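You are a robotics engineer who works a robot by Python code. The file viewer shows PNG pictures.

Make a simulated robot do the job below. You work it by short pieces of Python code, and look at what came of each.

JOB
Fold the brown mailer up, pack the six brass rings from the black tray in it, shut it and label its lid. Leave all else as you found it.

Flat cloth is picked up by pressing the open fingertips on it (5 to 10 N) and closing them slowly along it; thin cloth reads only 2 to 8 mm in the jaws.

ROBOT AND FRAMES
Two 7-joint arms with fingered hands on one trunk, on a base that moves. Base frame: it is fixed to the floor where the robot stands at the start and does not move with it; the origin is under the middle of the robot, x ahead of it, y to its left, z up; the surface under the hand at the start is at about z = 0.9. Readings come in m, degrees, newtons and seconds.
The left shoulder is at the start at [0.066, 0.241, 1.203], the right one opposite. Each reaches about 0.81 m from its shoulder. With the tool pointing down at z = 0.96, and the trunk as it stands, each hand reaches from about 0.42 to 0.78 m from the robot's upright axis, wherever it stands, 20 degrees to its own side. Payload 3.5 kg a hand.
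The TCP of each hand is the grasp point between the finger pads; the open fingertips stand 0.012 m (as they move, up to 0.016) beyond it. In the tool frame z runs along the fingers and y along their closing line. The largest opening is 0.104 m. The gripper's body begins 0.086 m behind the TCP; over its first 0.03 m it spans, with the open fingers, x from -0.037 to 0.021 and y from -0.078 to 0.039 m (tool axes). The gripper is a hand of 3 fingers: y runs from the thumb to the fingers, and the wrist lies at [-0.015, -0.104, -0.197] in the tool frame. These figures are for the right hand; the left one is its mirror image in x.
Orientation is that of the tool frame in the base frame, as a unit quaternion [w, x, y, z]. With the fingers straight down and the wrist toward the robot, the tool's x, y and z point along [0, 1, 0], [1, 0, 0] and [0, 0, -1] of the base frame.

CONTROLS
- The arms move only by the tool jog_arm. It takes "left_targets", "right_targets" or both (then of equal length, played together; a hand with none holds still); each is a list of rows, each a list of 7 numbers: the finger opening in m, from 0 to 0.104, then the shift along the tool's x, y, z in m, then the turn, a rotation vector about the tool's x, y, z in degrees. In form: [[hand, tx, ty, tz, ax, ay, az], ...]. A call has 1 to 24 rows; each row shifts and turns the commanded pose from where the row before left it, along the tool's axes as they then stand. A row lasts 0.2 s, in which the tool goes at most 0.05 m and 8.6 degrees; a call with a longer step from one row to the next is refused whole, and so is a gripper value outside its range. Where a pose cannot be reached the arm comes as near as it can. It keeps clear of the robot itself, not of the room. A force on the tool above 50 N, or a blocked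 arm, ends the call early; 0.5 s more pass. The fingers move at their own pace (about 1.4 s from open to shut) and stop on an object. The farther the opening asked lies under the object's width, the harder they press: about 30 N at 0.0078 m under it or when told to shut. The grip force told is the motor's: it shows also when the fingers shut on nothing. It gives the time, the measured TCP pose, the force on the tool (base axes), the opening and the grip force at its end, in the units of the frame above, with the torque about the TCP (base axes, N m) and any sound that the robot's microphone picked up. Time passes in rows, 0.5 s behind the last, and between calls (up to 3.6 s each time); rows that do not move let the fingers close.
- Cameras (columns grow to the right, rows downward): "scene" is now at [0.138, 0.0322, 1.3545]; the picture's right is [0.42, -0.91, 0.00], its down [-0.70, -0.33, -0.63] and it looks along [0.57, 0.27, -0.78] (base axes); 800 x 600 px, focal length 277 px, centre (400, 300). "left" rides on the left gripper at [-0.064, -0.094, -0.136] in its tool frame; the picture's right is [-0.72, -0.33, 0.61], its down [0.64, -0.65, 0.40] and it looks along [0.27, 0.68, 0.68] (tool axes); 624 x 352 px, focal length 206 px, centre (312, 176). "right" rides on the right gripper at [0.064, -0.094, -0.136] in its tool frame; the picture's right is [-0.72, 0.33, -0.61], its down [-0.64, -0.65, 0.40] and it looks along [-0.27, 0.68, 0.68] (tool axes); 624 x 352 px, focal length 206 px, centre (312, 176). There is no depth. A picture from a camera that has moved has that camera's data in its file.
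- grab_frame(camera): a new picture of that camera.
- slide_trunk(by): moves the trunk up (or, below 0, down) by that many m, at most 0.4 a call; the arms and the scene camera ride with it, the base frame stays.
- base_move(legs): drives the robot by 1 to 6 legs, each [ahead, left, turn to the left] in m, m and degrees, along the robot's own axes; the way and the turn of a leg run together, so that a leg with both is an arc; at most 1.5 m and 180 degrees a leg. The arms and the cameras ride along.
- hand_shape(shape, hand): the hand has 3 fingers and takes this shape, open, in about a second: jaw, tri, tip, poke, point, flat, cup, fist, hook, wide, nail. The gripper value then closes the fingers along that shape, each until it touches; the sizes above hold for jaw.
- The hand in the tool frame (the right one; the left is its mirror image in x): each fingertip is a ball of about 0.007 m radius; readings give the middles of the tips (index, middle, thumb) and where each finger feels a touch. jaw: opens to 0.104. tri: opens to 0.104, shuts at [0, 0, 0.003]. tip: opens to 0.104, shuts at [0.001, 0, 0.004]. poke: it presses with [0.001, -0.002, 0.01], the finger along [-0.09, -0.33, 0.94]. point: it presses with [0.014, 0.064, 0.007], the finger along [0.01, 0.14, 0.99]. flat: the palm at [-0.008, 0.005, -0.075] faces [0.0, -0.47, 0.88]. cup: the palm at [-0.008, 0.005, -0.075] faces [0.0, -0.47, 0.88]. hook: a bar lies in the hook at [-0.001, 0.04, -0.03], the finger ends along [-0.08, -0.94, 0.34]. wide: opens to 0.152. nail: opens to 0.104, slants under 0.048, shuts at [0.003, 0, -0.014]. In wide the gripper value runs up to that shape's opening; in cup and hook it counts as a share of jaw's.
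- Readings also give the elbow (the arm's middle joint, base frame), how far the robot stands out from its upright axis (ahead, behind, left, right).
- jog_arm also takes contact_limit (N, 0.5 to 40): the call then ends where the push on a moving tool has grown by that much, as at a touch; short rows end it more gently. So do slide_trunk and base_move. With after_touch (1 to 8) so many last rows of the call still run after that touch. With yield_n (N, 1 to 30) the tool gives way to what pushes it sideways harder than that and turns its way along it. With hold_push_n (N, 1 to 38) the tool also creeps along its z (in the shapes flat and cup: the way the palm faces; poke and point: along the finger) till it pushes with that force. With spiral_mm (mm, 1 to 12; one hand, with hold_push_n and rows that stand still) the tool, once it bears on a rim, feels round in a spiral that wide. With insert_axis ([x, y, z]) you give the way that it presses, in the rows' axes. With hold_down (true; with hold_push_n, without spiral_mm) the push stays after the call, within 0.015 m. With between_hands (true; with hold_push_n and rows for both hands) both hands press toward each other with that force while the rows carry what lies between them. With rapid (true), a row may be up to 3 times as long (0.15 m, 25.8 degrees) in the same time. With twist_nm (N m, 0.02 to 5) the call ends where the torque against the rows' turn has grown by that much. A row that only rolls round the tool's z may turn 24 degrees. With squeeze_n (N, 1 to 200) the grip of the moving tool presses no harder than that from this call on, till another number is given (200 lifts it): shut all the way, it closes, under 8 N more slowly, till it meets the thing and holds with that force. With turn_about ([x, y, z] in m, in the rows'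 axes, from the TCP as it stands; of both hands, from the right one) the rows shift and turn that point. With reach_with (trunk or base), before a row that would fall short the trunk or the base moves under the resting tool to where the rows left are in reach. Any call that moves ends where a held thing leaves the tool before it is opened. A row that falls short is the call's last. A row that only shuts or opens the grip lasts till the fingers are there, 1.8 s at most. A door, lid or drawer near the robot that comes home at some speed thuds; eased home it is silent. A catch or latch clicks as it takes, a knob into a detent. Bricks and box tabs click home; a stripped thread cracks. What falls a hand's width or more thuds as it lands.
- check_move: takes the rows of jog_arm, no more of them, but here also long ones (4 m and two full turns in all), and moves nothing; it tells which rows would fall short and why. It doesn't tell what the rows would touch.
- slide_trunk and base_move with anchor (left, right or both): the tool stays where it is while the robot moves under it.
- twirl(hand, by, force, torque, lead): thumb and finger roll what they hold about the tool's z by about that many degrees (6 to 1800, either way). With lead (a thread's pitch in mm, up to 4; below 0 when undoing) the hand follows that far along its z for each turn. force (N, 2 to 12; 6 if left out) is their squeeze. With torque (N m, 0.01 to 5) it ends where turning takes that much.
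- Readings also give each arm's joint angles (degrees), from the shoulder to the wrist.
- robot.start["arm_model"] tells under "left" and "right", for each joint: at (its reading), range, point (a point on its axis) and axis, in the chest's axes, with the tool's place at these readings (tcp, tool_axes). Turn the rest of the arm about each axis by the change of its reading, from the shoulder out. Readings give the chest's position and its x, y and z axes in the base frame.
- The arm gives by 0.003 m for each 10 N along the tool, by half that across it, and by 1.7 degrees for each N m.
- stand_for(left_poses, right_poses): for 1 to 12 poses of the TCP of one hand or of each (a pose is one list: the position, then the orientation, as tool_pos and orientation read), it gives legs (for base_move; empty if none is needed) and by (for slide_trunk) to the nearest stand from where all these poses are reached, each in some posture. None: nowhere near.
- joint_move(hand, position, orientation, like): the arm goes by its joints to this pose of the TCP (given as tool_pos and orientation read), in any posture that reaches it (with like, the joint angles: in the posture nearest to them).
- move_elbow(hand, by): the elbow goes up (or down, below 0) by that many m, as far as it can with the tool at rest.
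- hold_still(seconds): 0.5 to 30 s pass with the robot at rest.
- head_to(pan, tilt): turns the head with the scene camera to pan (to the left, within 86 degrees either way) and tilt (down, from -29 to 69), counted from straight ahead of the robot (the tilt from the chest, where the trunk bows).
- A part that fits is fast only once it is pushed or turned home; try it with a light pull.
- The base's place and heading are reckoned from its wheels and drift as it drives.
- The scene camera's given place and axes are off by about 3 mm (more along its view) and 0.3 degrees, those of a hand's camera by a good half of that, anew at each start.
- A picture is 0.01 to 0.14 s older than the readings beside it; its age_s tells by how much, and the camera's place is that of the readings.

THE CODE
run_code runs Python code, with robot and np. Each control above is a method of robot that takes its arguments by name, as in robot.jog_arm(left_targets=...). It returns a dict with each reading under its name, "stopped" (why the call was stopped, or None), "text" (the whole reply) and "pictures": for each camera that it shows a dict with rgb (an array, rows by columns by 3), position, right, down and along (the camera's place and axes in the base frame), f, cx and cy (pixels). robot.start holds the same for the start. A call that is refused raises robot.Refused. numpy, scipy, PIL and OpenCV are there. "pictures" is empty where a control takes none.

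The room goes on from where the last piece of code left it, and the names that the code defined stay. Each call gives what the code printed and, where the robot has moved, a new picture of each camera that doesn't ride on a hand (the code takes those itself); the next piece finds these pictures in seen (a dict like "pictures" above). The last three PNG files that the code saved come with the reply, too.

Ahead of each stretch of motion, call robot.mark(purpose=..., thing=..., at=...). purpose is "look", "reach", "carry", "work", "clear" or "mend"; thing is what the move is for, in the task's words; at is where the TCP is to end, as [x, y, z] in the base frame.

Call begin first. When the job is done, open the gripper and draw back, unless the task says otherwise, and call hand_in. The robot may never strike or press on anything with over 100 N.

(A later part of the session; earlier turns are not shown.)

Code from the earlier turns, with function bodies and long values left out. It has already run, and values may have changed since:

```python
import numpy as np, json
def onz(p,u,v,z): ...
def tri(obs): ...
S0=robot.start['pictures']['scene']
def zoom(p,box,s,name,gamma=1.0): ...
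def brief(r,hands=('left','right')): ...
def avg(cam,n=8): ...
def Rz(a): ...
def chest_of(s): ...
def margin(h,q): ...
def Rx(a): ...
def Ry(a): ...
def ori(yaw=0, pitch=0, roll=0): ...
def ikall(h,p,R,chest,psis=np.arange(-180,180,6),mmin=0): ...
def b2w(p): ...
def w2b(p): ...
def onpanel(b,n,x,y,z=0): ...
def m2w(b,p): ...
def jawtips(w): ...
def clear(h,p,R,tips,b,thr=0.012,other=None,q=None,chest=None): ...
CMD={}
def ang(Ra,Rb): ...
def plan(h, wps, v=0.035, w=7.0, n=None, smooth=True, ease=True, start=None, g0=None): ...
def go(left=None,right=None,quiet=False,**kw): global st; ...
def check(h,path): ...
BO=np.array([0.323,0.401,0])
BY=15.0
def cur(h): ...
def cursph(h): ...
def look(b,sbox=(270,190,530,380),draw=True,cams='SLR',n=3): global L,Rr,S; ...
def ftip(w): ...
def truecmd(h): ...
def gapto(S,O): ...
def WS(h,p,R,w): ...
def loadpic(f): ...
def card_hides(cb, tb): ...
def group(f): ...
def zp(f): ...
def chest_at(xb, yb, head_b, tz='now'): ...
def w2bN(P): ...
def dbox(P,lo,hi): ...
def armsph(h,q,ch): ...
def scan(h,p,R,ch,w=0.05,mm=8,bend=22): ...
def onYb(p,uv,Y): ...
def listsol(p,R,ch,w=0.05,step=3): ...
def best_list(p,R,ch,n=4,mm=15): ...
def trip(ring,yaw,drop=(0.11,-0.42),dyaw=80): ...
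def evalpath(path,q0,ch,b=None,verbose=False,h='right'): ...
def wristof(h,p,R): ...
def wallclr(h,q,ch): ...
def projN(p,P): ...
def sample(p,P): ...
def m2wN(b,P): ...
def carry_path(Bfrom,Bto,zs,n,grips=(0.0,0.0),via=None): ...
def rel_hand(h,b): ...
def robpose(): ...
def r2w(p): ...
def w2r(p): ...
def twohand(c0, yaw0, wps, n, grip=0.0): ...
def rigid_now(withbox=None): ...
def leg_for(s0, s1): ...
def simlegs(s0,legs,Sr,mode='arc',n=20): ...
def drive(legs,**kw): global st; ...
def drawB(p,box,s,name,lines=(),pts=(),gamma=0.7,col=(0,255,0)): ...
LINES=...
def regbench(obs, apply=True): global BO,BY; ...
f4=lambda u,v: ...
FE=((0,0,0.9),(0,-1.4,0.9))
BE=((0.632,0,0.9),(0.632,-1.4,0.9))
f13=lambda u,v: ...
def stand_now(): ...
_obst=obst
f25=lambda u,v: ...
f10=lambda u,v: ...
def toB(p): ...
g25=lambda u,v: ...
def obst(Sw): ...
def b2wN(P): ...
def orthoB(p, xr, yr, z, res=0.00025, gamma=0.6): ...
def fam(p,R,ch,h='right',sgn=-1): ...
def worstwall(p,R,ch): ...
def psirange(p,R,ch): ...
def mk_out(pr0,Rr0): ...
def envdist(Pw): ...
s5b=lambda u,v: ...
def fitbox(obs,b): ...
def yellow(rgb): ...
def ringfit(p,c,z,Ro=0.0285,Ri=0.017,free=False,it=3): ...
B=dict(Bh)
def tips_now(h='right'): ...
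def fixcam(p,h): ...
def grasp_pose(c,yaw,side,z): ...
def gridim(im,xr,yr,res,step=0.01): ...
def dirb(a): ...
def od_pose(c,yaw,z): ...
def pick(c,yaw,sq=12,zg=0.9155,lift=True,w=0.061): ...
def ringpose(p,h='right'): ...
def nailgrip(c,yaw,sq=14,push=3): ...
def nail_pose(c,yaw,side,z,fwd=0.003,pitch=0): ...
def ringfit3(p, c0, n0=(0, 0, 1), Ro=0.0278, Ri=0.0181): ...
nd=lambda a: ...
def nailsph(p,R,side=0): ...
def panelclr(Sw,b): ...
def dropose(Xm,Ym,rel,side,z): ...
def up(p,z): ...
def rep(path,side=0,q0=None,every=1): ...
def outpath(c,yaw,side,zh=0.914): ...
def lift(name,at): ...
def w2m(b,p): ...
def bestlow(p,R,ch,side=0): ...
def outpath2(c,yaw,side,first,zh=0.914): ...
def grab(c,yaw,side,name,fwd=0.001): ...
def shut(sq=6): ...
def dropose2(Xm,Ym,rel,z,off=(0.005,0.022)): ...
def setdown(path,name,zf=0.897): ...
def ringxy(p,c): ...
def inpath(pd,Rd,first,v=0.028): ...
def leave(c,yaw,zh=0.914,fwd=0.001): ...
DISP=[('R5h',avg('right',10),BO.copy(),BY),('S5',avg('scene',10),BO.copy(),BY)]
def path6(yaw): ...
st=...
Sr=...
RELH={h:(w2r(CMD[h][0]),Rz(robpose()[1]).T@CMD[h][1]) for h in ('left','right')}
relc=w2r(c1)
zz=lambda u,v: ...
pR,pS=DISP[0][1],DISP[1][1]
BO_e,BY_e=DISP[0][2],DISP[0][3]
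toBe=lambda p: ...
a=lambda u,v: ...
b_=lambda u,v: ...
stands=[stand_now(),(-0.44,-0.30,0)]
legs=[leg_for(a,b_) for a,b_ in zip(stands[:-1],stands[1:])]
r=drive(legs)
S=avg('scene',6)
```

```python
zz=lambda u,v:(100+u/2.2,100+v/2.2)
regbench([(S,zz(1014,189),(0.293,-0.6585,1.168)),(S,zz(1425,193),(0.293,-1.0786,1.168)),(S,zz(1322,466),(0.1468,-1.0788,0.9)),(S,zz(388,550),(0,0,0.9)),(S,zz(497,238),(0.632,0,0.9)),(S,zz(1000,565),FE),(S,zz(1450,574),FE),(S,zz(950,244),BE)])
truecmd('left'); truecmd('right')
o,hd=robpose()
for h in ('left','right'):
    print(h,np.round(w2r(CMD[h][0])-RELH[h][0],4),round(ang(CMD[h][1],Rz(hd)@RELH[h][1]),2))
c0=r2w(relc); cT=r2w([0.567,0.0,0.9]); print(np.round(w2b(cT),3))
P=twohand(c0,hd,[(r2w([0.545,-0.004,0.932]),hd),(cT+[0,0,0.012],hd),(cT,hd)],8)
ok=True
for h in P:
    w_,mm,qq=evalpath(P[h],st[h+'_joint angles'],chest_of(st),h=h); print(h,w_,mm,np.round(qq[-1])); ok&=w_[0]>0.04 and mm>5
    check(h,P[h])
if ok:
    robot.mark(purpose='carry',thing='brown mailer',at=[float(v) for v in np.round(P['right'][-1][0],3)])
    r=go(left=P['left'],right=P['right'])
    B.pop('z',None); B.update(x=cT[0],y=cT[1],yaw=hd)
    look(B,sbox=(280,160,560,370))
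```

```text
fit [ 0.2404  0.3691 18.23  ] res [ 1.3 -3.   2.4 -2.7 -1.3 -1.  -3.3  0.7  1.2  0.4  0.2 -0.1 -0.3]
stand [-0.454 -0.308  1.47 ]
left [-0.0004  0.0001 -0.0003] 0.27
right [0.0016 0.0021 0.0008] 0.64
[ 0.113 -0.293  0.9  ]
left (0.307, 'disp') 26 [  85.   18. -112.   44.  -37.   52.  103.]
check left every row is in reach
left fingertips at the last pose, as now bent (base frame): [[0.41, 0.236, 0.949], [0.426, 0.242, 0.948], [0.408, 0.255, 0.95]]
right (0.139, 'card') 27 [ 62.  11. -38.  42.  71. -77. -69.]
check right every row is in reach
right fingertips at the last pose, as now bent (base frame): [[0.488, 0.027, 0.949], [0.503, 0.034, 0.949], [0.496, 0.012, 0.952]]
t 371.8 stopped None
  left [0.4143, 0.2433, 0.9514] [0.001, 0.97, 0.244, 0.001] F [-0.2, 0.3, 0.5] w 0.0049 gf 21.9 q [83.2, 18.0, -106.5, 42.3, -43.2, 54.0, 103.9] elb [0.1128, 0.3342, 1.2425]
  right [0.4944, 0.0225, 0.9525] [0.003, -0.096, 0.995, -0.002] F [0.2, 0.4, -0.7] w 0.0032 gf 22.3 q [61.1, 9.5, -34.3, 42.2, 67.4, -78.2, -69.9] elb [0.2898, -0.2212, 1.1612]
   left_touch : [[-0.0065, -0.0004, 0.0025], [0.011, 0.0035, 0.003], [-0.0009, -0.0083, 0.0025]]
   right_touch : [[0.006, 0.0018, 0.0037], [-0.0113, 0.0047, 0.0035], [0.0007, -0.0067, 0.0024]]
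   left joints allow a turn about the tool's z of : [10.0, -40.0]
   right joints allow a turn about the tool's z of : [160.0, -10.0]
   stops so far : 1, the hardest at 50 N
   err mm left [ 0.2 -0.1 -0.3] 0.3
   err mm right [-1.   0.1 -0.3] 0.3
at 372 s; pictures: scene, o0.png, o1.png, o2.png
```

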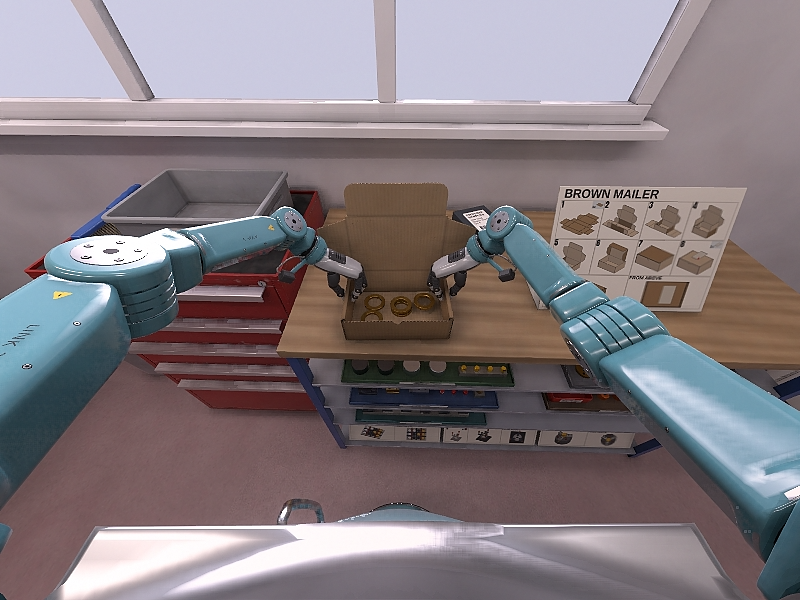

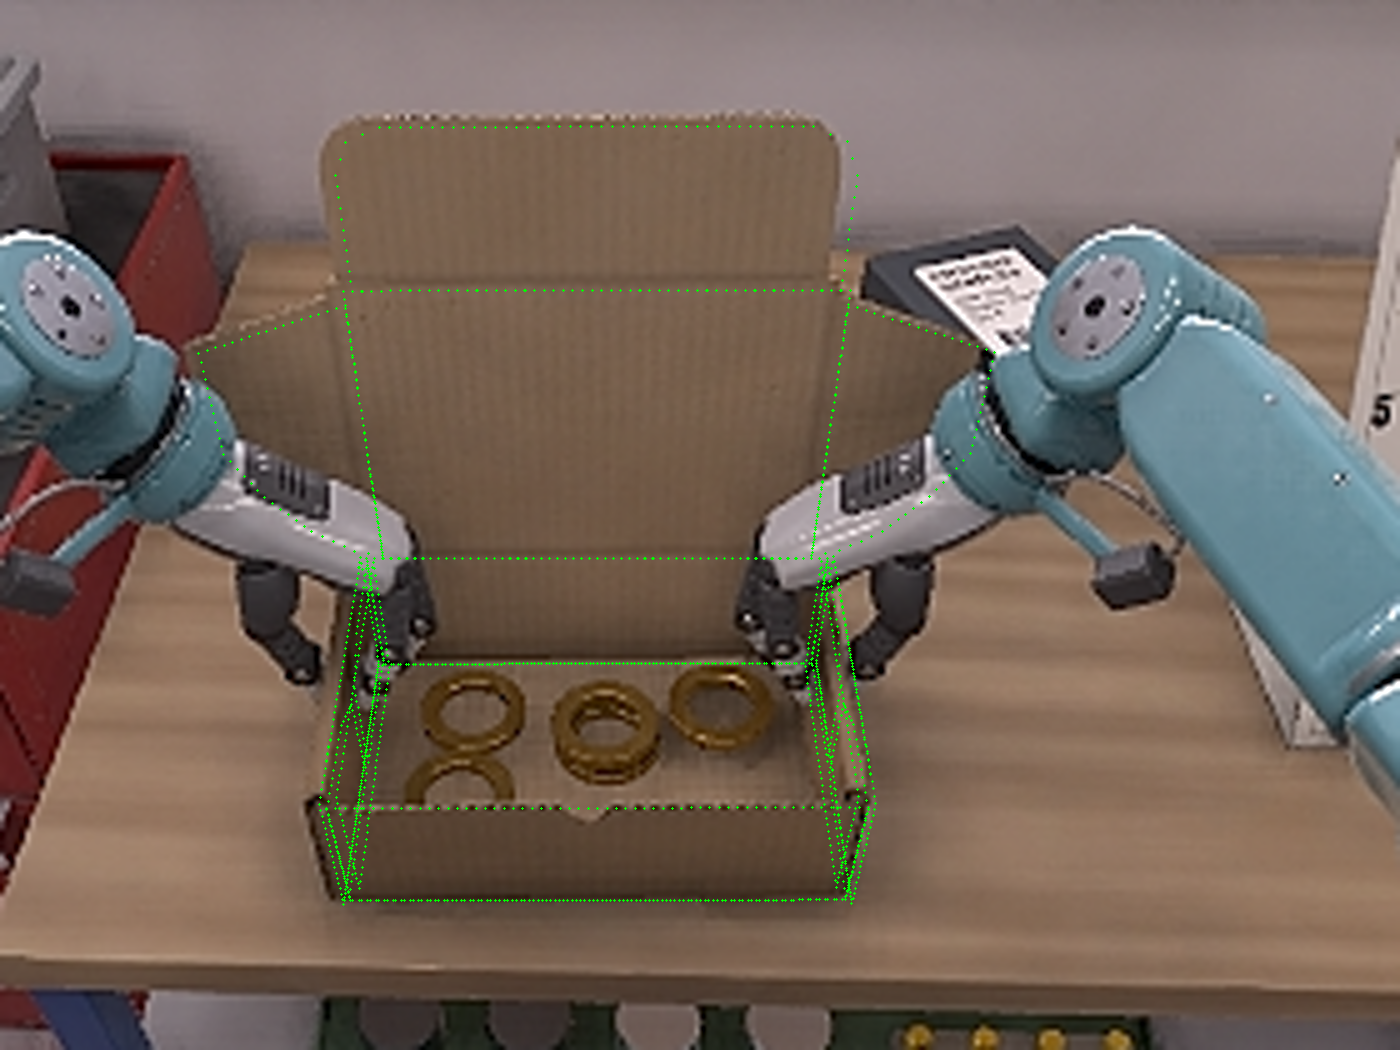

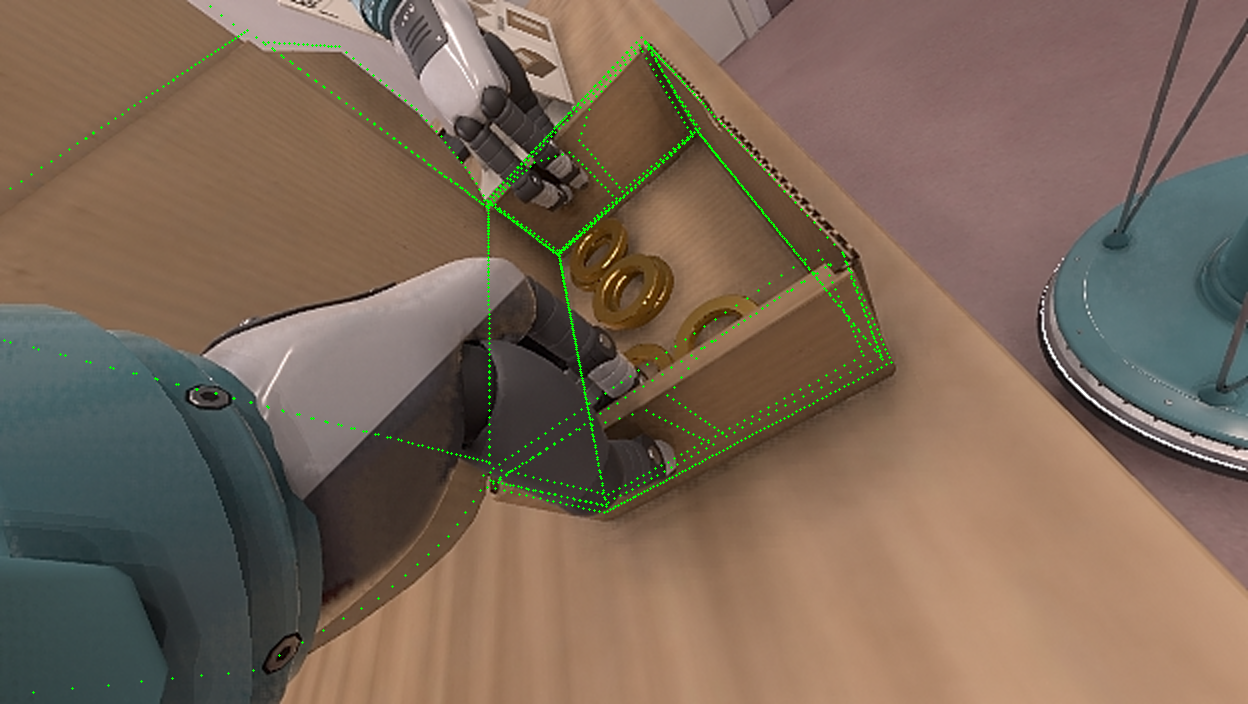

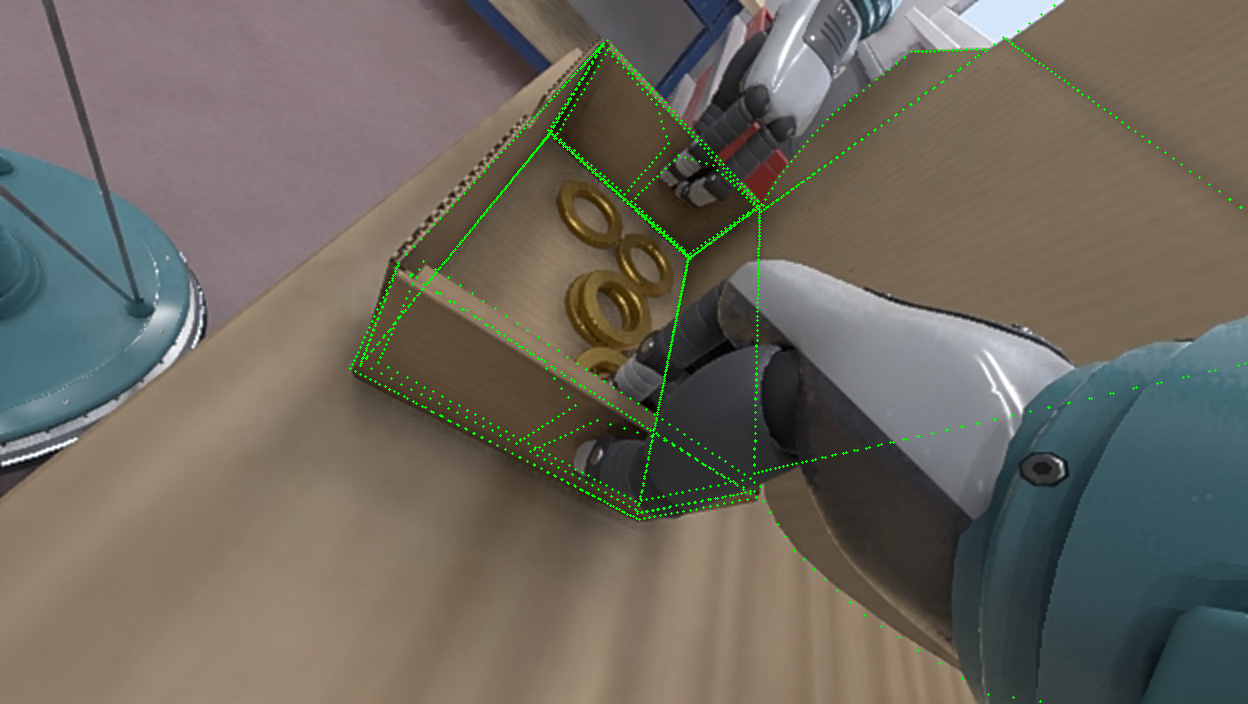

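```python
ch=chest_of(st); RB=Rz(B['yaw'])
def lidb(phi,psi=0,theta=0,psiR=None):
    return dict(B,lid=180-phi-B['back'],wL=psi,wR=psi if psiR is None else psiR,tuck=theta)
print(np.round(w2m(B,onpanel(lidb(91.3),'tuck',0.072,0)),4),np.round(w2m(B,onpanel(lidb(30,90,100),'tuck',0.072,0)),4),np.round(w2m(B,onpanel(lidb(60,90,100),'wR',0.069,0.066)),4),np.round(w2m(B,onpanel(lidb(60,90,100),'wL',0.069,-0.066)),4))
def flatR(f,n):
    f=np.array(f,float); f/=np.linalg.norm(f); n=np.array(n,float); n-=f*(n@f); n/=np.linalg.norm(n)
    y=0.882*f-0.471*n; z=0.471*f+0.882*n; y/=np.linalg.norm(y); z/=np.linalg.norm(z)
    return RB@np.stack([np.cross(y,z),y,z],1)
def clapR(h,al,pit=0):
    sg=1 if h=='right' else -1; a=np.radians(al); p_=np.radians(pit)
    return flatR([np.cos(a)*np.cos(p_),sg*np.sin(a)*np.cos(p_),-np.sin(p_)],[-np.sin(a),sg*np.cos(a),0])
def allq(h,p,R):
    out=[]
    for psi,q,m in ikall(h,p,R,ch):
        if psi%18 or m<8: continue
        out.append((int(psi),np.round(q).astype(int).tolist(),round(m)))
    return out
tipf=np.array([-0.005,0.106,-0.019])
for h,sg in (('right',-1),('left',1)):
    for nm,tip,al in [('start',(0.12,sg*0.165,1.08-0.9),40),('mid',(0.02,sg*0.119,1.05-0.9),20),('end',(-0.02,sg*0.119,1.005-0.9),20)]:
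        R=clapR(h,al); p=m2w(B,tip)-R@tipf
        print(h,nm,np.round(w2m(B,p),3))
        for x in allq(h,p,R): print('   ',x)
```

```text
[0.0848 0.     0.3034] [-0.0774 -0.      0.0873] [-0.0131 -0.11    0.1011] [-0.0131  0.11    0.1011]
right start [ 0.012 -0.168  0.185]
    (-126, [83, -3, 130, 50, -32, -105, -39], 10)
    (-126, [83, -3, 130, 50, 148, 105, 141], 10)
    (-72, [63, -9, 78, 50, 24, -107, -15], 8)
    (-54, [56, -6, 61, 50, 41, -102, -8], 13)
    (-36, [50, -2, 44, 50, 58, -96, -3], 19)
    (-18, [45, 4, 28, 50, 75, -89, 0], 26)
    (0, [43, 11, 12, 50, 91, -81, 1], 34)
    (18, [42, 18, -5, 50, 107, -73, 0], 41)
    (36, [44, 26, -22, 50, 125, -66, -4], 39)
    (54, [49, 32, -40, 50, 144, -60, -10], 20)
    (72, [55, 37, -61, 50, -16, 57, 162], 10)
    (90, [64, 39, -82, 50, 6, 56, 152], 20)
    (108, [74, 39, -105, 50, -153, -58, -37], 11)
    (108, [74, 39, -105, 50, 27, 58, 143], 29)
    (126, [82, 35, -126, 50, -134, -63, -44], 21)
    (126, [82, 35, -126, 50, 46, 63, 136], 21)
right mid [-0.082 -0.085  0.155]
    (-18, [7, -13, 17, 102, 71, -65, 13], 10)
    (0, [5, 0, 4, 102, 79, -51, 18], 23)
    (0, [5, 0, 4, 102, -101, 51, -162], 10)
    (18, [5, 14, -8, 102, 88, -36, 20], 37)
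    (18, [5, 14, -8, 102, -92, 36, -160], 12)
    (36, [9, 27, -21, 102, 100, -22, 18], 42)
    (36, [9, 27, -21, 102, -80, 22, -162], 10)
    (54, [17, 39, -37, 102, 137, -9, -9], 27)
    (72, [30, 48, -59, 102, -122, -11, -100], 42)
    (72, [30, 48, -59, 102, 58, 11, 80], 42)
    (90, [50, 52, -86, 102, -97, -25, -115], 42)
    (90, [50, 52, -86, 102, 83, 25, 65], 42)
    (108, [71, 50, -114, 102, -85, -40, -116], 33)
    (108, [71, 50, -114, 102, 95, 40, 64], 33)
    (126, [87, 42, -137, 102, -77, -54, -113], 10)
    (126, [87, 42, -137, 102, 103, 54, 67], 10)
right end [-0.122 -0.085  0.11 ]
    (-18, [-1, -13, 17, 101, 77, -64, 4], 10)
    (0, [-3, 0, 5, 101, 86, -50, 6], 23)
    (18, [-3, 13, -7, 101, 98, -36, 5], 36)
    (36, [1, 26, -20, 101, 116, -22, -3], 43)
    (54, [8, 38, -36, 101, -15, 12, 138], 34)
    (72, [21, 47, -58, 101, -129, -17, -99], 35)
    (72, [21, 47, -58, 101, 51, 17, 81], 43)
    (90, [41, 52, -84, 101, -104, -30, -115], 43)
    (90, [41, 52, -84, 101, 76, 30, 65], 43)
    (108, [62, 49, -113, 101, -90, -44, -118], 34)
    (108, [62, 49, -113, 101, 90, 44, 62], 34)
    (126, [77, 42, -136, 101, -81, -59, -117], 11)
    (126, [77, 42, -136, 101, 99, 59, 63], 11)
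left start [0.012 0.168 0.175]
    (-126, [82, -2, 131, 48, -32, -104, -39], 11)
    (-126, [82, -2, 131, 48, 148, 104, 141], 11)
    (-108, [76, -6, 114, 48, -14, -107, -32], 8)
    (-72, [62, -8, 79, 48, 24, -105, -17], 10)
    (-54, [55, -5, 61, 48, 41, -101, -10], 14)
    (-36, [50, -1, 45, 48, 58, -96, -5], 19)
    (-18, [46, 5, 28, 48, 75, -89, -2], 26)
    (0, [43, 11, 12, 48, 91, -81, -1], 34)
    (18, [43, 18, -5, 48, 108, -74, -2], 41)
    (36, [44, 25, -22, 48, 125, -67, -6], 39)
    (54, [48, 31, -40, 48, 144, -62, -12], 20)
    (72, [55, 36, -61, 48, -15, 58, 160], 12)
    (90, [63, 38, -82, 48, 6, 58, 151], 21)
    (108, [72, 37, -104, 48, -154, -60, -37], 10)
    (108, [72, 37, -104, 48, 26, 60, 143], 29)
    (126, [80, 34, -125, 48, -134, -64, -44], 22)
    (126, [80, 34, -125, 48, 46, 64, 136], 22)
left mid [-0.082  0.085  0.145]
    (-18, [7, -13, 17, 100, 72, -64, 11], 10)
    (0, [5, 0, 4, 100, 81, -50, 15], 23)
    (18, [5, 14, -8, 100, 90, -36, 17], 37)
    (18, [5, 14, -8, 100, -90, 36, -163], 9)
    (36, [8, 27, -21, 100, 105, -22, 13], 44)
    (54, [16, 38, -37, 100, 145, -10, -17], 19)
    (54, [16, 38, -37, 100, -35, 10, 163], 9)
    (72, [30, 47, -59, 100, -127, -13, -96], 37)
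    (72, [30, 47, -59, 100, 53, 13, 84], 44)
    (90, [49, 51, -86, 100, -99, -26, -113], 44)
    (90, [49, 51, -86, 100, 81, 26, 67], 44)
    (108, [70, 49, -114, 100, -87, -40, -114], 33)
    (108, [70, 49, -114, 100, 93, 40, 66], 33)
    (126, [85, 41, -137, 100, -78, -54, -112], 10)
    (126, [85, 41, -137, 100, 102, 54, 68], 10)
left end [-0.122  0.085  0.1  ]
    (-18, [-1, -13, 18, 99, 78, -64, 1], 10)
    (0, [-3, 0, 5, 99, 88, -50, 3], 23)
    (18, [-3, 13, -7, 99, 100, -36, 2], 36)
    (36, [0, 26, -21, 99, 120, -22, -8], 44)
    (54, [8, 37, -37, 99, -13, 14, 134], 38)
    (72, [21, 46, -58, 99, -133, -18, -96], 31)
    (72, [21, 46, -58, 99, 47, 18, 84], 45)
    (90, [40, 51, -84, 99, -106, -31, -113], 45)
    (90, [40, 51, -84, 99, 74, 31, 67], 45)
    (108, [60, 49, -112, 99, -92, -45, -117], 35)
    (108, [60, 49, -112, 99, 88, 45, 63], 35)
    (126, [76, 41, -135, 99, -82, -59, -116], 12)
    (126, [76, 41, -135, 99, 98, 59, 64], 12)
at 372 s; pictures: none, as the robot has not moved
```

```python
def obst(Sw):
    o=_obst(Sw); o['wall']+=0.03; P_=w2bN(Sw[:,:3]); r_=Sw[:,3]
    o['sill']=float((dbox(P_,[0.535,-1.075,1.175],[0.7,0.9,2.5])-r_).min())
    o['chest']=float((dbox(P_,[0.10,0.01,0],[0.65,0.8,0.99])-r_).min()); o['tote']=float((dbox(P_,[0.24,0.08,0],[0.62,0.62,1.14])-r_).min())
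    o['bench']=float((dbox(P_,[0,-1.403,0.86],[0.632,0,0.9])-r_).min())
    return o
def tuckpose(phi,th,dl,w=0.0,y=-0.055,d=0.058):
    R=ori(B['yaw'],th+90-phi+dl,6); c=onpanel(lidb(phi,0,th),'tuck',d,y)
    return (c-R@np.array([0,-0.001,0.0035]),R,w)
p0,R0=CMD['right']
pin=tuckpose(91.3,0,3,0.04)
wps=[(p0+[0,0,0.002],R0,0.03),(m2w(B,[0.010,-0.121,0.10]),ori(B['yaw']+84,0,8),0.032),(m2w(B,[0.0,-0.135,0.20]),ori(B['yaw']+45,3,7),0.04),(m2w(B,[0.04,-0.14,0.285]),ori(B['yaw']+14,3,6),0.045),(m2w(B,[0.083,-0.115,0.302]),ori(B['yaw']+2,3,6),0.045),pin]
pathT=[(p0,R0,0.03)]+plan('right',wps[1:],v=0.042,w=8,g0=0.03)
def repj(h,path,bs,q0=None,every=1,tips=None,thr=0.012):
    w_,mm,qq=evalpath(path,st[h+'_joint angles'] if q0 is None else q0,ch,h=h)
    for i,(x,q) in enumerate(zip(path,qq)):
        if i%every and i!=len(path)-1: continue
        b=bs[i] if isinstance(bs,list) else bs
        print(i,np.round(w2m(B,x[0]),3),np.round(q).astype(int).tolist(),int(margin(h,q)),clear(h,x[0],x[1],jawtips(x[2]) if tips is None else tips,b,thr,None,q,ch))
    print(w_,mm); return qq
qq=repj('right',pathT,B)
arc=[(87,4,9),(85,12,8),(86,22,5),(88,32,2),(90,42,0),(91,51,-2),(92,60,-4),(93,69,-6),(94,78,-8),(95,86,-10),(96,93,-12),(96,98,-13)]
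pathF=[tuckpose(*a) for a in arc]
qq=repj('right',pathF,[lidb(a[0],0,a[1]) for a in arc],q0=qq[-1],thr=0.002)
print([round(ang(a[1],b_[1]),1) for a,b_ in zip([pin]+pathF,pathF)])
print([round(gapto(WS('right',*a),cursph('left')),3) for a in pathF]); check('right',pathT)
```

```text
0 [ 0.018 -0.116  0.053] [62, 9, -35, 41, 68, -78, -70] 32 ['thumb-oR:9', 'fing-iR:9']
1 [ 0.013 -0.119  0.077] [60, 12, -35, 50, 67, -80, -62] 34 ['fing-eBR:11', 'thumb-oR:11', 'fing-lR:8', 'fing-iR:7']
2 [ 0.009 -0.122  0.11 ] [59, 16, -33, 62, 66, -82, -51] 32 []
3 [ 0.006 -0.126  0.134] [57, 18, -32, 71, 63, -82, -39] 32 []
4 [ 0.003 -0.13   0.153] [55, 20, -31, 78, 59, -82, -28] 32 []
5 [ 0.001 -0.133  0.171] [55, 21, -30, 84, 55, -83, -18] 32 []
6 [ 0.    -0.135  0.189] [55, 22, -30, 89, 51, -84, -7] 30 []
7 [ 0.001 -0.135  0.21 ] [56, 21, -30, 93, 46, -87, 2] 27 []
8 [ 0.008 -0.136  0.234] [59, 20, -30, 93, 41, -91, 10] 24 []
9 [ 0.019 -0.138  0.258] [63, 18, -31, 91, 37, -94, 17] 20 []
10 [ 0.034 -0.14   0.279] [68, 17, -34, 87, 34, -95, 25] 19 []
11 [ 0.056 -0.136  0.294] [74, 15, -38, 80, 31, -95, 31] 19 []
12 [ 0.083 -0.114  0.302] [79, 7, -40, 67, 25, -93, 36] 21 []
13 [ 0.088 -0.077  0.298] [81, 1, -41, 59, 22, -92, 38] 23 []
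14 [ 0.085 -0.055  0.293] [82, -2, -42, 57, 21, -92, 40] 20 []
(0.041, 'bench') 20
0 [ 0.065 -0.055  0.292] [71, 5, -46, 83, 12, -92, 49] 22 ['fing-tuck:-2', 'thumb-tuck:-2']
1 [ 0.049 -0.055  0.29 ] [66, 9, -50, 95, 4, -91, 54] 24 ['fing-tuck:-2', 'thumb-tuck:-2']
2 [ 0.043 -0.055  0.287] [62, 11, -51, 100, -3, -88, 57] 26 ['fing-tuck:-2', 'thumb-tuck:-2']
3 [ 0.041 -0.055  0.283] [59, 12, -52, 102, -9, -86, 59] 29 ['fing-tuck:-2', 'thumb-tuck:-2']
4 [ 0.039 -0.055  0.278] [55, 13, -54, 104, -17, -81, 62] 33 ['fing-tuck:-2', 'thumb-tuck:-2']
5 [ 0.036 -0.055  0.272] [52, 14, -56, 106, -25, -77, 66] 37 ['fing-tuck:-2', 'thumb-tuck:-2']
6 [ 0.034 -0.055  0.265] [48, 15, -58, 105, -34, -73, 71] 38 ['fing-tuck:-2', 'thumb-tuck:-2']
7 [ 0.032 -0.055  0.257] [45, 16, -59, 103, -44, -69, 77] 38 ['fing-tuck:-2', 'thumb-tuck:-2']
8 [ 0.032 -0.055  0.249] [43, 16, -61, 100, -55, -66, 85] 38 ['fing-tuck:-2', 'thumb-tuck:-2']
9 [ 0.033 -0.055  0.242] [41, 16, -62, 96, -64, -65, 93] 38 ['fing-tuck:-2', 'thumb-tuck:-2']
10 [ 0.035 -0.055  0.236] [40, 15, -63, 92, -72, -64, 99] 37 ['fing-tuck:-2', 'thumb-tuck:-2']
11 [ 0.034 -0.055  0.23 ] [42, 15, -66, 88, -77, -66, 106] 37 ['fing-tuck:-2', 'thumb-tuck:-2']
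(0.124, 'bench') 23
[np.float64(14.3), np.float64(9.0), np.float64(6.0), np.float64(5.0), np.float64(6.0), np.float64(6.0), np.float64(6.0), np.float64(6.0), np.float64(6.0), np.float64(5.0), np.float64(4.0), np.float64(4.0)]
[np.float64(0.193), np.float64(0.192), np.float64(0.188), np.float64(0.183), np.float64(0.178), np.float64(0.172), np.float64(0.166), np.float64(0.159), np.float64(0.153), np.float64(0.142), np.float64(0.131), np.float64(0.124)]
check right every row is in reach
right fingertips at the last pose, as now bent (base frame): [[0.542, 0.111, 1.19], [0.55, 0.094, 1.19], [0.526, 0.101, 1.192]]
at 372 s; pictures: scene
```

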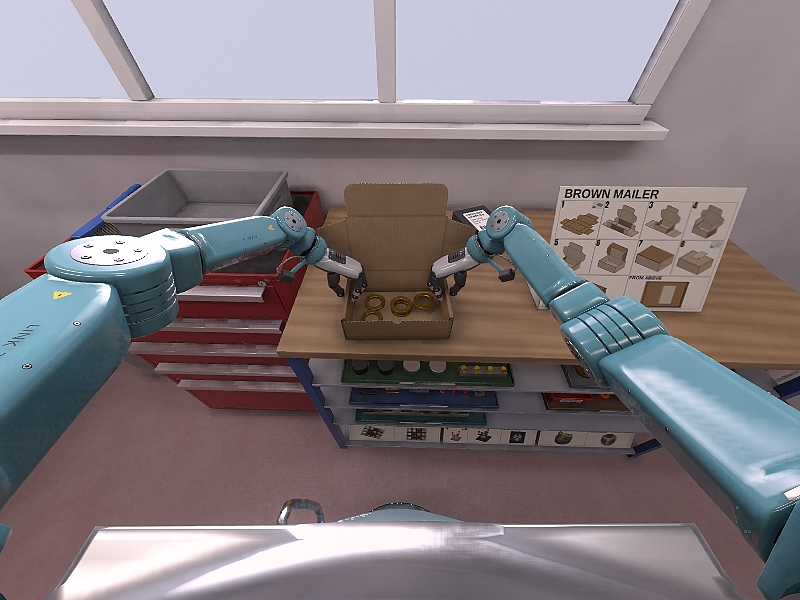

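```python
def tuckpose(phi,th,dl,w=0.0,kap=50,y=-0.084,d=0.055):
    R=RB@Ry(-(th+90-phi+dl))@Rx(kap)@ori(0,0,6); c=onpanel(lidb(phi,0,th),'tuck',d,y)
    return (c-R@np.array([-0.001,-0.001,0.0035]),R,w)
for kap in (45,60):
    pin=tuckpose(91.3,0,3,0.04,kap); print(np.round(RB.T@pin[1],2))
    Ra=RB@Rx(kap*0.45)@ori(50,2,7); Rb=RB@Rx(kap*0.85)@ori(14,3,6)
    wps=[(m2w(B,[0.010,-0.121,0.10]),ori(B['yaw']+85,0,8),0.032),(m2w(B,[0.0,-0.145,0.19]),Ra,0.04),(m2w(B,[0.04,-0.15,0.275]),Rb,0.045),(pin[0]-0.045*pin[1][:,2]-0.002*pin[1][:,1],pin[1],0.045),pin]
    pathT=[(p0,R0,0.03)]+plan('right',wps,v=0.042,w=8,g0=0.03)
    qq=repj('right',pathT,B,every=2)
    arc=[(89,1,6),(87,4,8),(85,12,7),(86,22,5),(88,32,2),(90,42,0),(91,51,-2),(92,60,-4),(93,69,-6),(94,78,-8),(95,86,-10),(96,93,-12),(96,98,-13)]
    pathF=[tuckpose(*a,kap=kap) for a in arc]
    qq=repj('right',pathF,[lidb(a[0],0,a[1]) for a in arc],q0=qq[-1],thr=0.002,every=2)
```

```text
[[ 0.08  1.    0.02]
 [ 0.7  -0.07  0.71]
 [ 0.71 -0.04 -0.71]]
0 [ 0.018 -0.116  0.053] [62, 9, -35, 41, 68, -78, -70] 32 ['thumb-oR:9', 'fing-iR:9']
2 [ 0.009 -0.123  0.108] [59, 15, -33, 59, 68, -82, -54] 32 []
4 [ 0.004 -0.134  0.145] [55, 21, -29, 71, 71, -79, -38] 35 []
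6 [ 0.001 -0.143  0.174] [51, 26, -26, 81, 72, -74, -22] 40 []
8 [ 0.002 -0.145  0.204] [49, 28, -23, 88, 69, -71, -5] 44 []
10 [ 0.015 -0.148  0.234] [51, 29, -23, 90, 66, -70, 13] 45 []
12 [ 0.036 -0.15   0.268] [55, 29, -24, 88, 62, -70, 31] 45 []
14 [ 0.078 -0.125  0.319] [67, 20, -24, 74, 56, -76, 43] 39 []
16 [ 0.085 -0.086  0.29 ] [65, 15, -26, 72, 51, -72, 46] 38 []
(0.041, 'bench') 32
0 [ 0.076 -0.086  0.29 ] [60, 17, -25, 81, 49, -69, 47] 39 ['fing-tuck:-1', 'thumb-tuck:-2']
2 [ 0.05  -0.086  0.287] [47, 20, -23, 98, 41, -57, 44] 42 ['fing-tuck:-1', 'thumb-tuck:-2']
4 [ 0.043 -0.086  0.28 ] [39, 21, -22, 102, 38, -43, 39] 41 ['fing-tuck:-2', 'thumb-tuck:-2']
6 [ 0.039 -0.086  0.27 ] [33, 21, -23, 102, 38, -27, 29] 42 ['fing-tuck:-2', 'thumb-tuck:-2']
8 [ 0.035 -0.086  0.256] [30, 24, -28, 98, 47, -7, 15] 46 ['fing-tuck:-3', 'thumb-tuck:-2']
10 [ 0.036 -0.086  0.242] [36, 31, -44, 89, 50, 17, 13] 53 ['fing-tuck:-3', 'thumb-tuck:-2']
12 [ 0.038 -0.086  0.23 ] [39, 30, -52, 80, 45, 32, 16] 53 ['fing-tuck:-4', 'thumb-tuck:-2']
(0.1, 'bench') 40
[[ 0.08  1.    0.01]
 [ 0.5  -0.05  0.87]
 [ 0.86 -0.06 -0.5 ]]
0 [ 0.018 -0.116  0.053] [62, 9, -35, 41, 68, -78, -70] 32 ['thumb-oR:9', 'fing-iR:9']
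2 [ 0.009 -0.123  0.11 ] [59, 16, -33, 59, 69, -82, -54] 32 []
4 [ 0.004 -0.134  0.146] [53, 19, -23, 70, 70, -81, -40] 33 []
6 [ 0.001 -0.143  0.173] [47, 20, -14, 80, 69, -79, -27] 36 []
8 [ 0.001 -0.145  0.204] [43, 18, -7, 86, 66, -78, -12] 37 []
10 [ 0.014 -0.148  0.235] [44, 15, -2, 87, 61, -79, 3] 36 []
12 [ 0.035 -0.15   0.267] [47, 11, 2, 87, 54, -80, 18] 34 []
14 [ 0.077 -0.134  0.309] [58, 6, 4, 74, 48, -81, 31] 29 []
16 [ 0.085 -0.087  0.289] [57, 2, 1, 72, 45, -77, 34] 24 []
(0.041, 'bench') 25
0 [ 0.076 -0.087  0.289] [52, 2, 1, 79, 46, -73, 31] 24 ['fing-tuck:-1', 'thumb-tuck:-2']
2 [ 0.05  -0.087  0.286] [41, 2, 2, 91, 51, -63, 19] 24 ['fing-tuck:-1', 'thumb-tuck:-2']
4 [ 0.043 -0.087  0.28 ] [35, 1, 2, 93, 59, -54, 4] 24 ['fing-tuck:-1', 'thumb-tuck:-2']
6 [ 0.039 -0.087  0.269] [31, -1, 4, 91, 72, -48, -18] 22 ['fing-tuck:-2', 'thumb-tuck:-2']
8 [ 0.036 -0.087  0.256] [29, -3, 7, 85, 90, -48, -45] 20 ['fing-tuck:-3', 'thumb-tuck:-2']
10 [ 0.037 -0.087  0.241] [30, -2, 7, 75, 108, -52, -71] 20 ['fing-tuck:-4', 'thumb-tuck:-2']
12 [ 0.038 -0.087  0.23 ] [33, -2, 7, 65, 118, -58, -87] 21 ['fing-tuck:-4', 'thumb-tuck:-2']
(0.092, 'bench') 20
at 372 s; pictures: none, as the robot has not moved
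```

```python
kap=60
pin=tuckpose(91.3,0,3,0.04,kap)
Ra=RB@Rx(kap*0.45)@ori(50,2,7); Rb=RB@Rx(kap*0.85)@ori(14,3,6)
wps=[(m2w(B,[0.010,-0.121,0.10]),ori(B['yaw']+85,0,8),0.032),(m2w(B,[0.0,-0.145,0.19]),Ra,0.04),(m2w(B,[0.04,-0.15,0.27]),Rb,0.045),(pin[0]-0.045*pin[1][:,2]-0.002*pin[1][:,1],pin[1],0.045),pin]
pathT=plan('right',wps,v=0.042,w=8,g0=0.03)
robot.mark(purpose='clear',thing='brown mailer (right wall)',at=[float(v) for v in np.round(p0,3)])
r=go(right=[(p0,R0,0.03)],quiet=True); print(r['right_gripper_width'])
robot.mark(purpose='reach',thing='brown mailer (tuck flap)',at=[float(v) for v in np.round(pin[0],3)])
r=go(right=pathT)
look(B,sbox=(280,130,560,350))
```

```text
0.0307
t 377.3 stopped None
  right [0.5501, 0.0717, 1.1895] [-0.416, 0.529, 0.685, 0.278] F [-0.6, 0.3, 0.3] w 0.0408 gf 0.0 q [57.4, 12.4, -14.5, 72.3, 57.3, -67.5, 41.5] elb [0.2884, -0.2472, 1.1523]
   left_touch : [[-0.0064, -0.0001, 0.0044], [0.011, 0.0027, 0.0024], [-0.0008, -0.0092, 0.0019]]
   right joints allow a turn about the tool's z of : [70.0, -60.0]
   stops so far : 1, the hardest at 50 N
   err mm right [ 1.  -1.6  0.5] 0.1
at 377 s; pictures: scene, o0.png, o1.png, o2.png
```

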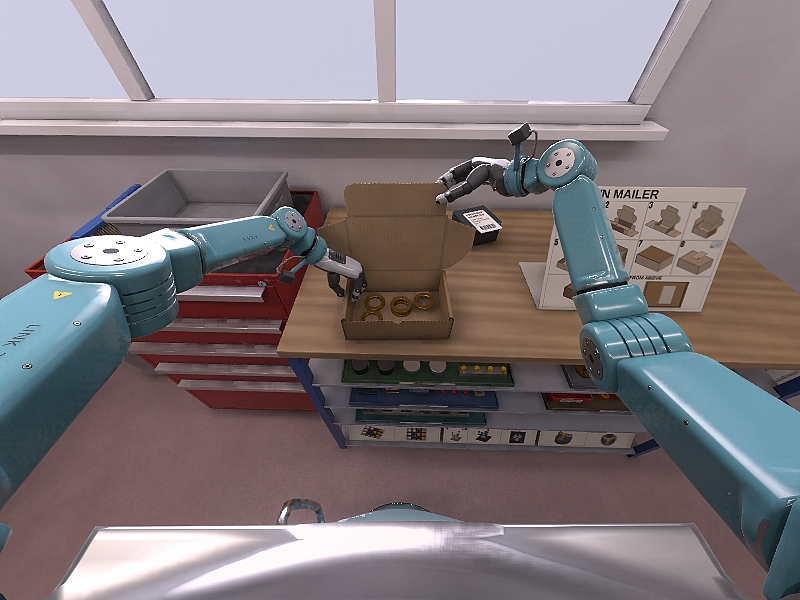

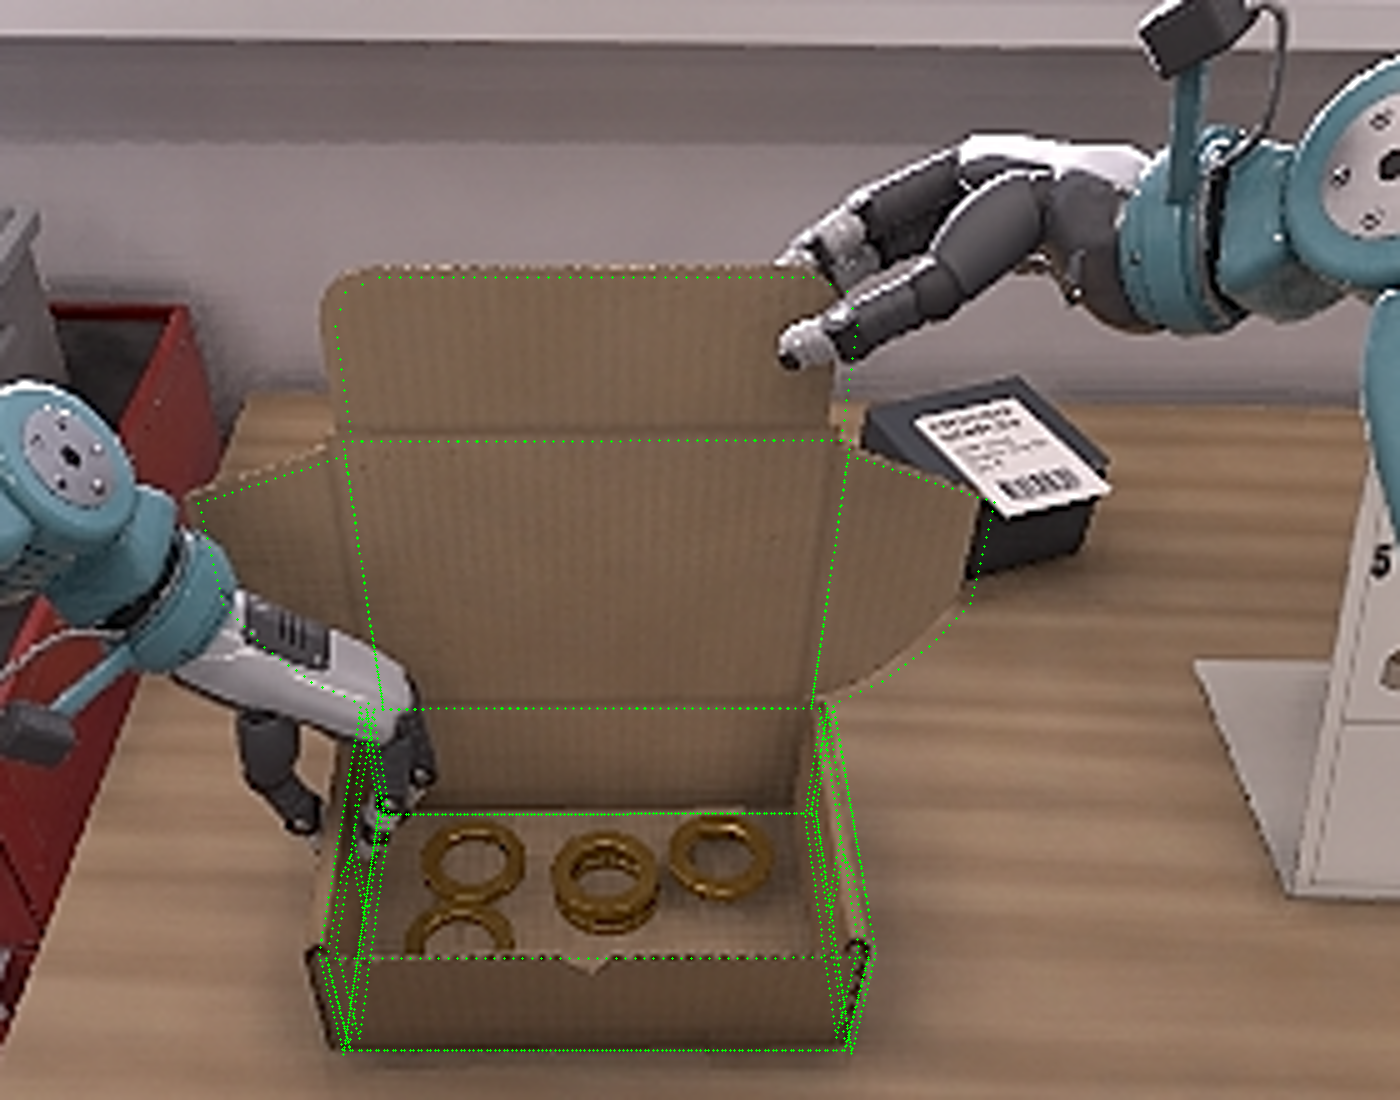

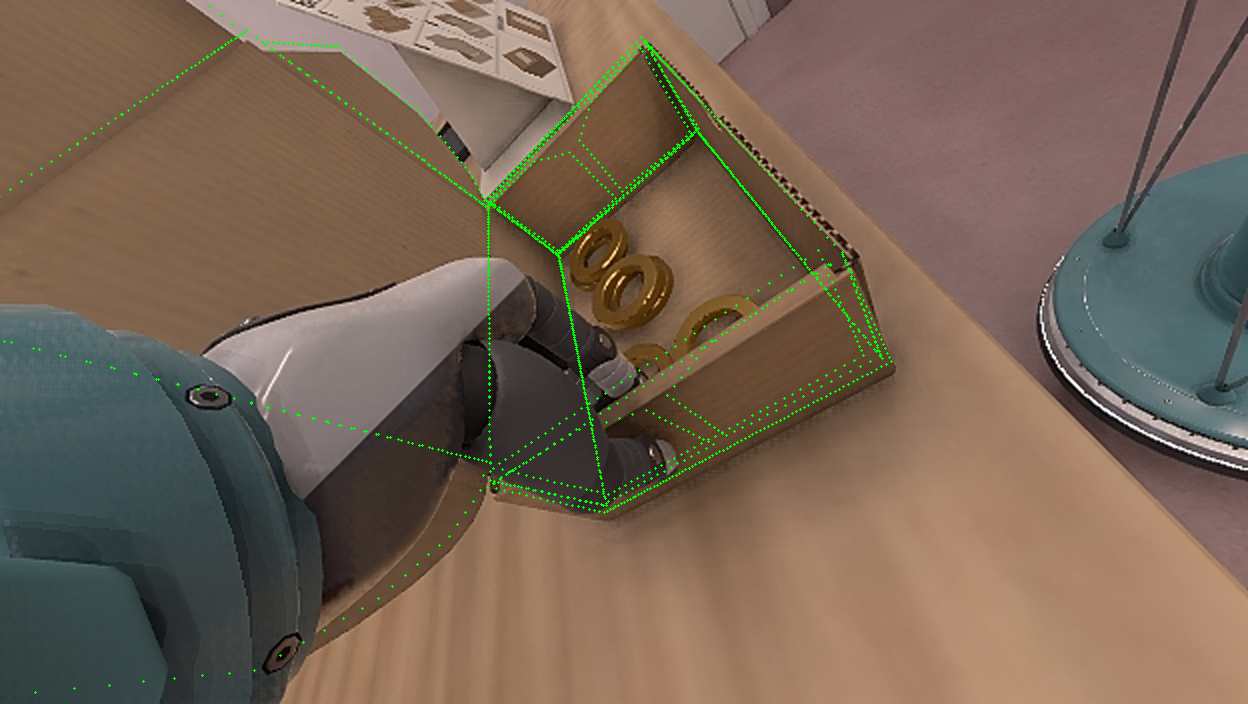

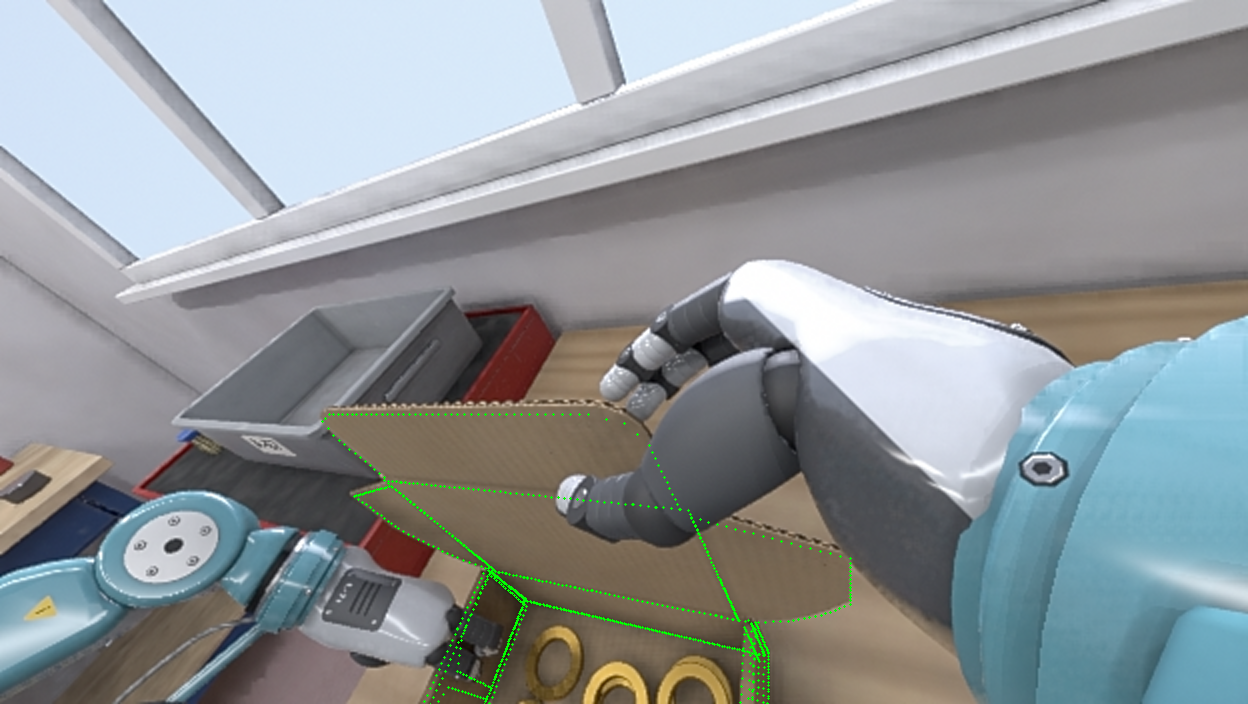

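```python
DISP.append(('Sfront',avg('scene',12),BO.copy(),BY))
arc=[(89,1,6),(87,4,8),(85,12,7),(86,22,5),(88,32,2),(90,42,0),(91,51,-2),(92,60,-4),(93,69,-6),(94,78,-8),(95,86,-10),(96,93,-12),(96,98,-13)]
pathF=[tuckpose(*a,kap=kap) for a in arc]
robot.mark(purpose='work',thing='brown mailer (tuck flap)',at=[float(v) for v in np.round(pathF[-1][0],3)])
r=go(right=[(pin[0],pin[1],0.0)],squeeze_n=16,quiet=True); print(r['right_gripper_width'],r['right_finger_force'],r.get('right_touch'))
if r.get('right_touch') and r['right_touch'][2]:
    r=go(right=pathF[:7]+[pathF[6]]*0,quiet=False)
    look(lidb(91,0,51),sbox=(280,130,560,350),cams='SL')
```

```text
0.0012 15.9 [[0.0047, -0.0012, 0.0029], [-0.0119, -0.0006, 0.0038], [0.0007, -0.0038, 0.0031]]
Traceback (most recent call last):
  File "code270", line 7, in <module>
    r=go(right=pathF[:7]+[pathF[6]]*0,quiet=False)
  File "code16", line 144, in go
    r=robot.jog_arm(**a,**kw); st=r
Refused: row 3 steps farther than a row can; nothing moved
at 379 s; pictures: scene
```

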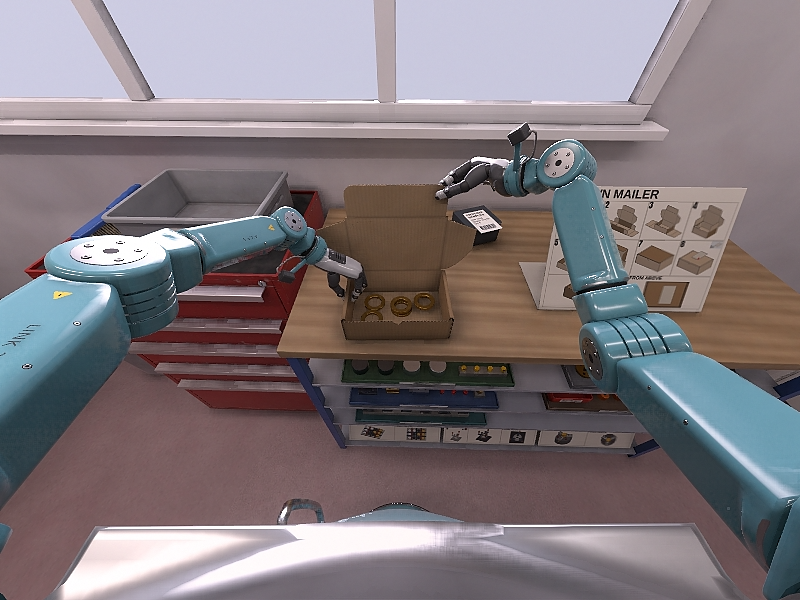

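```python
arc=[(89,1,6),(87,4,8),(85,11,7),(86,21,5),(88,32,2),(90,42,0),(91,51,-2),(92,60,-4),(93,69,-6),(94,78,-8),(95,86,-10),(96,93,-12),(96,98,-13)]
pathF=[tuckpose(*a,kap=kap) for a in arc]
r=go(right=pathF[:7])
look(lidb(91,0,51),sbox=(280,130,560,350),cams='SL')
```

```text
t 381.5 stopped None
  right [0.5037, 0.0543, 1.1777] [-0.198, 0.324, 0.745, 0.549] F [-1.3, -1.7, 12.4] w 0.001 gf 16.1 q [31.5, 13.3, -10.4, 91.5, 82.7, -33.4, -13.4] elb [0.2044, -0.2827, 1.0563]
   left_touch : [[-0.0078, 0.0009, 0.0044], [0.0106, 0.0028, 0.0039], [-0.0002, -0.0077, 0.0022]]
   right_touch : [[0.01, 0.0054, 0.0033], [-0.0075, -0.0016, 0.0022], [0.0029, -0.0012, 0.002]]
   right joints allow a turn about the tool's z of : [0.0, -90.0]
   stops so far : 1, the hardest at 50 N
   err mm right [-1.8 -3.4  8.4] 1.1
at 381 s; pictures: scene, o0.png, o1.png
```

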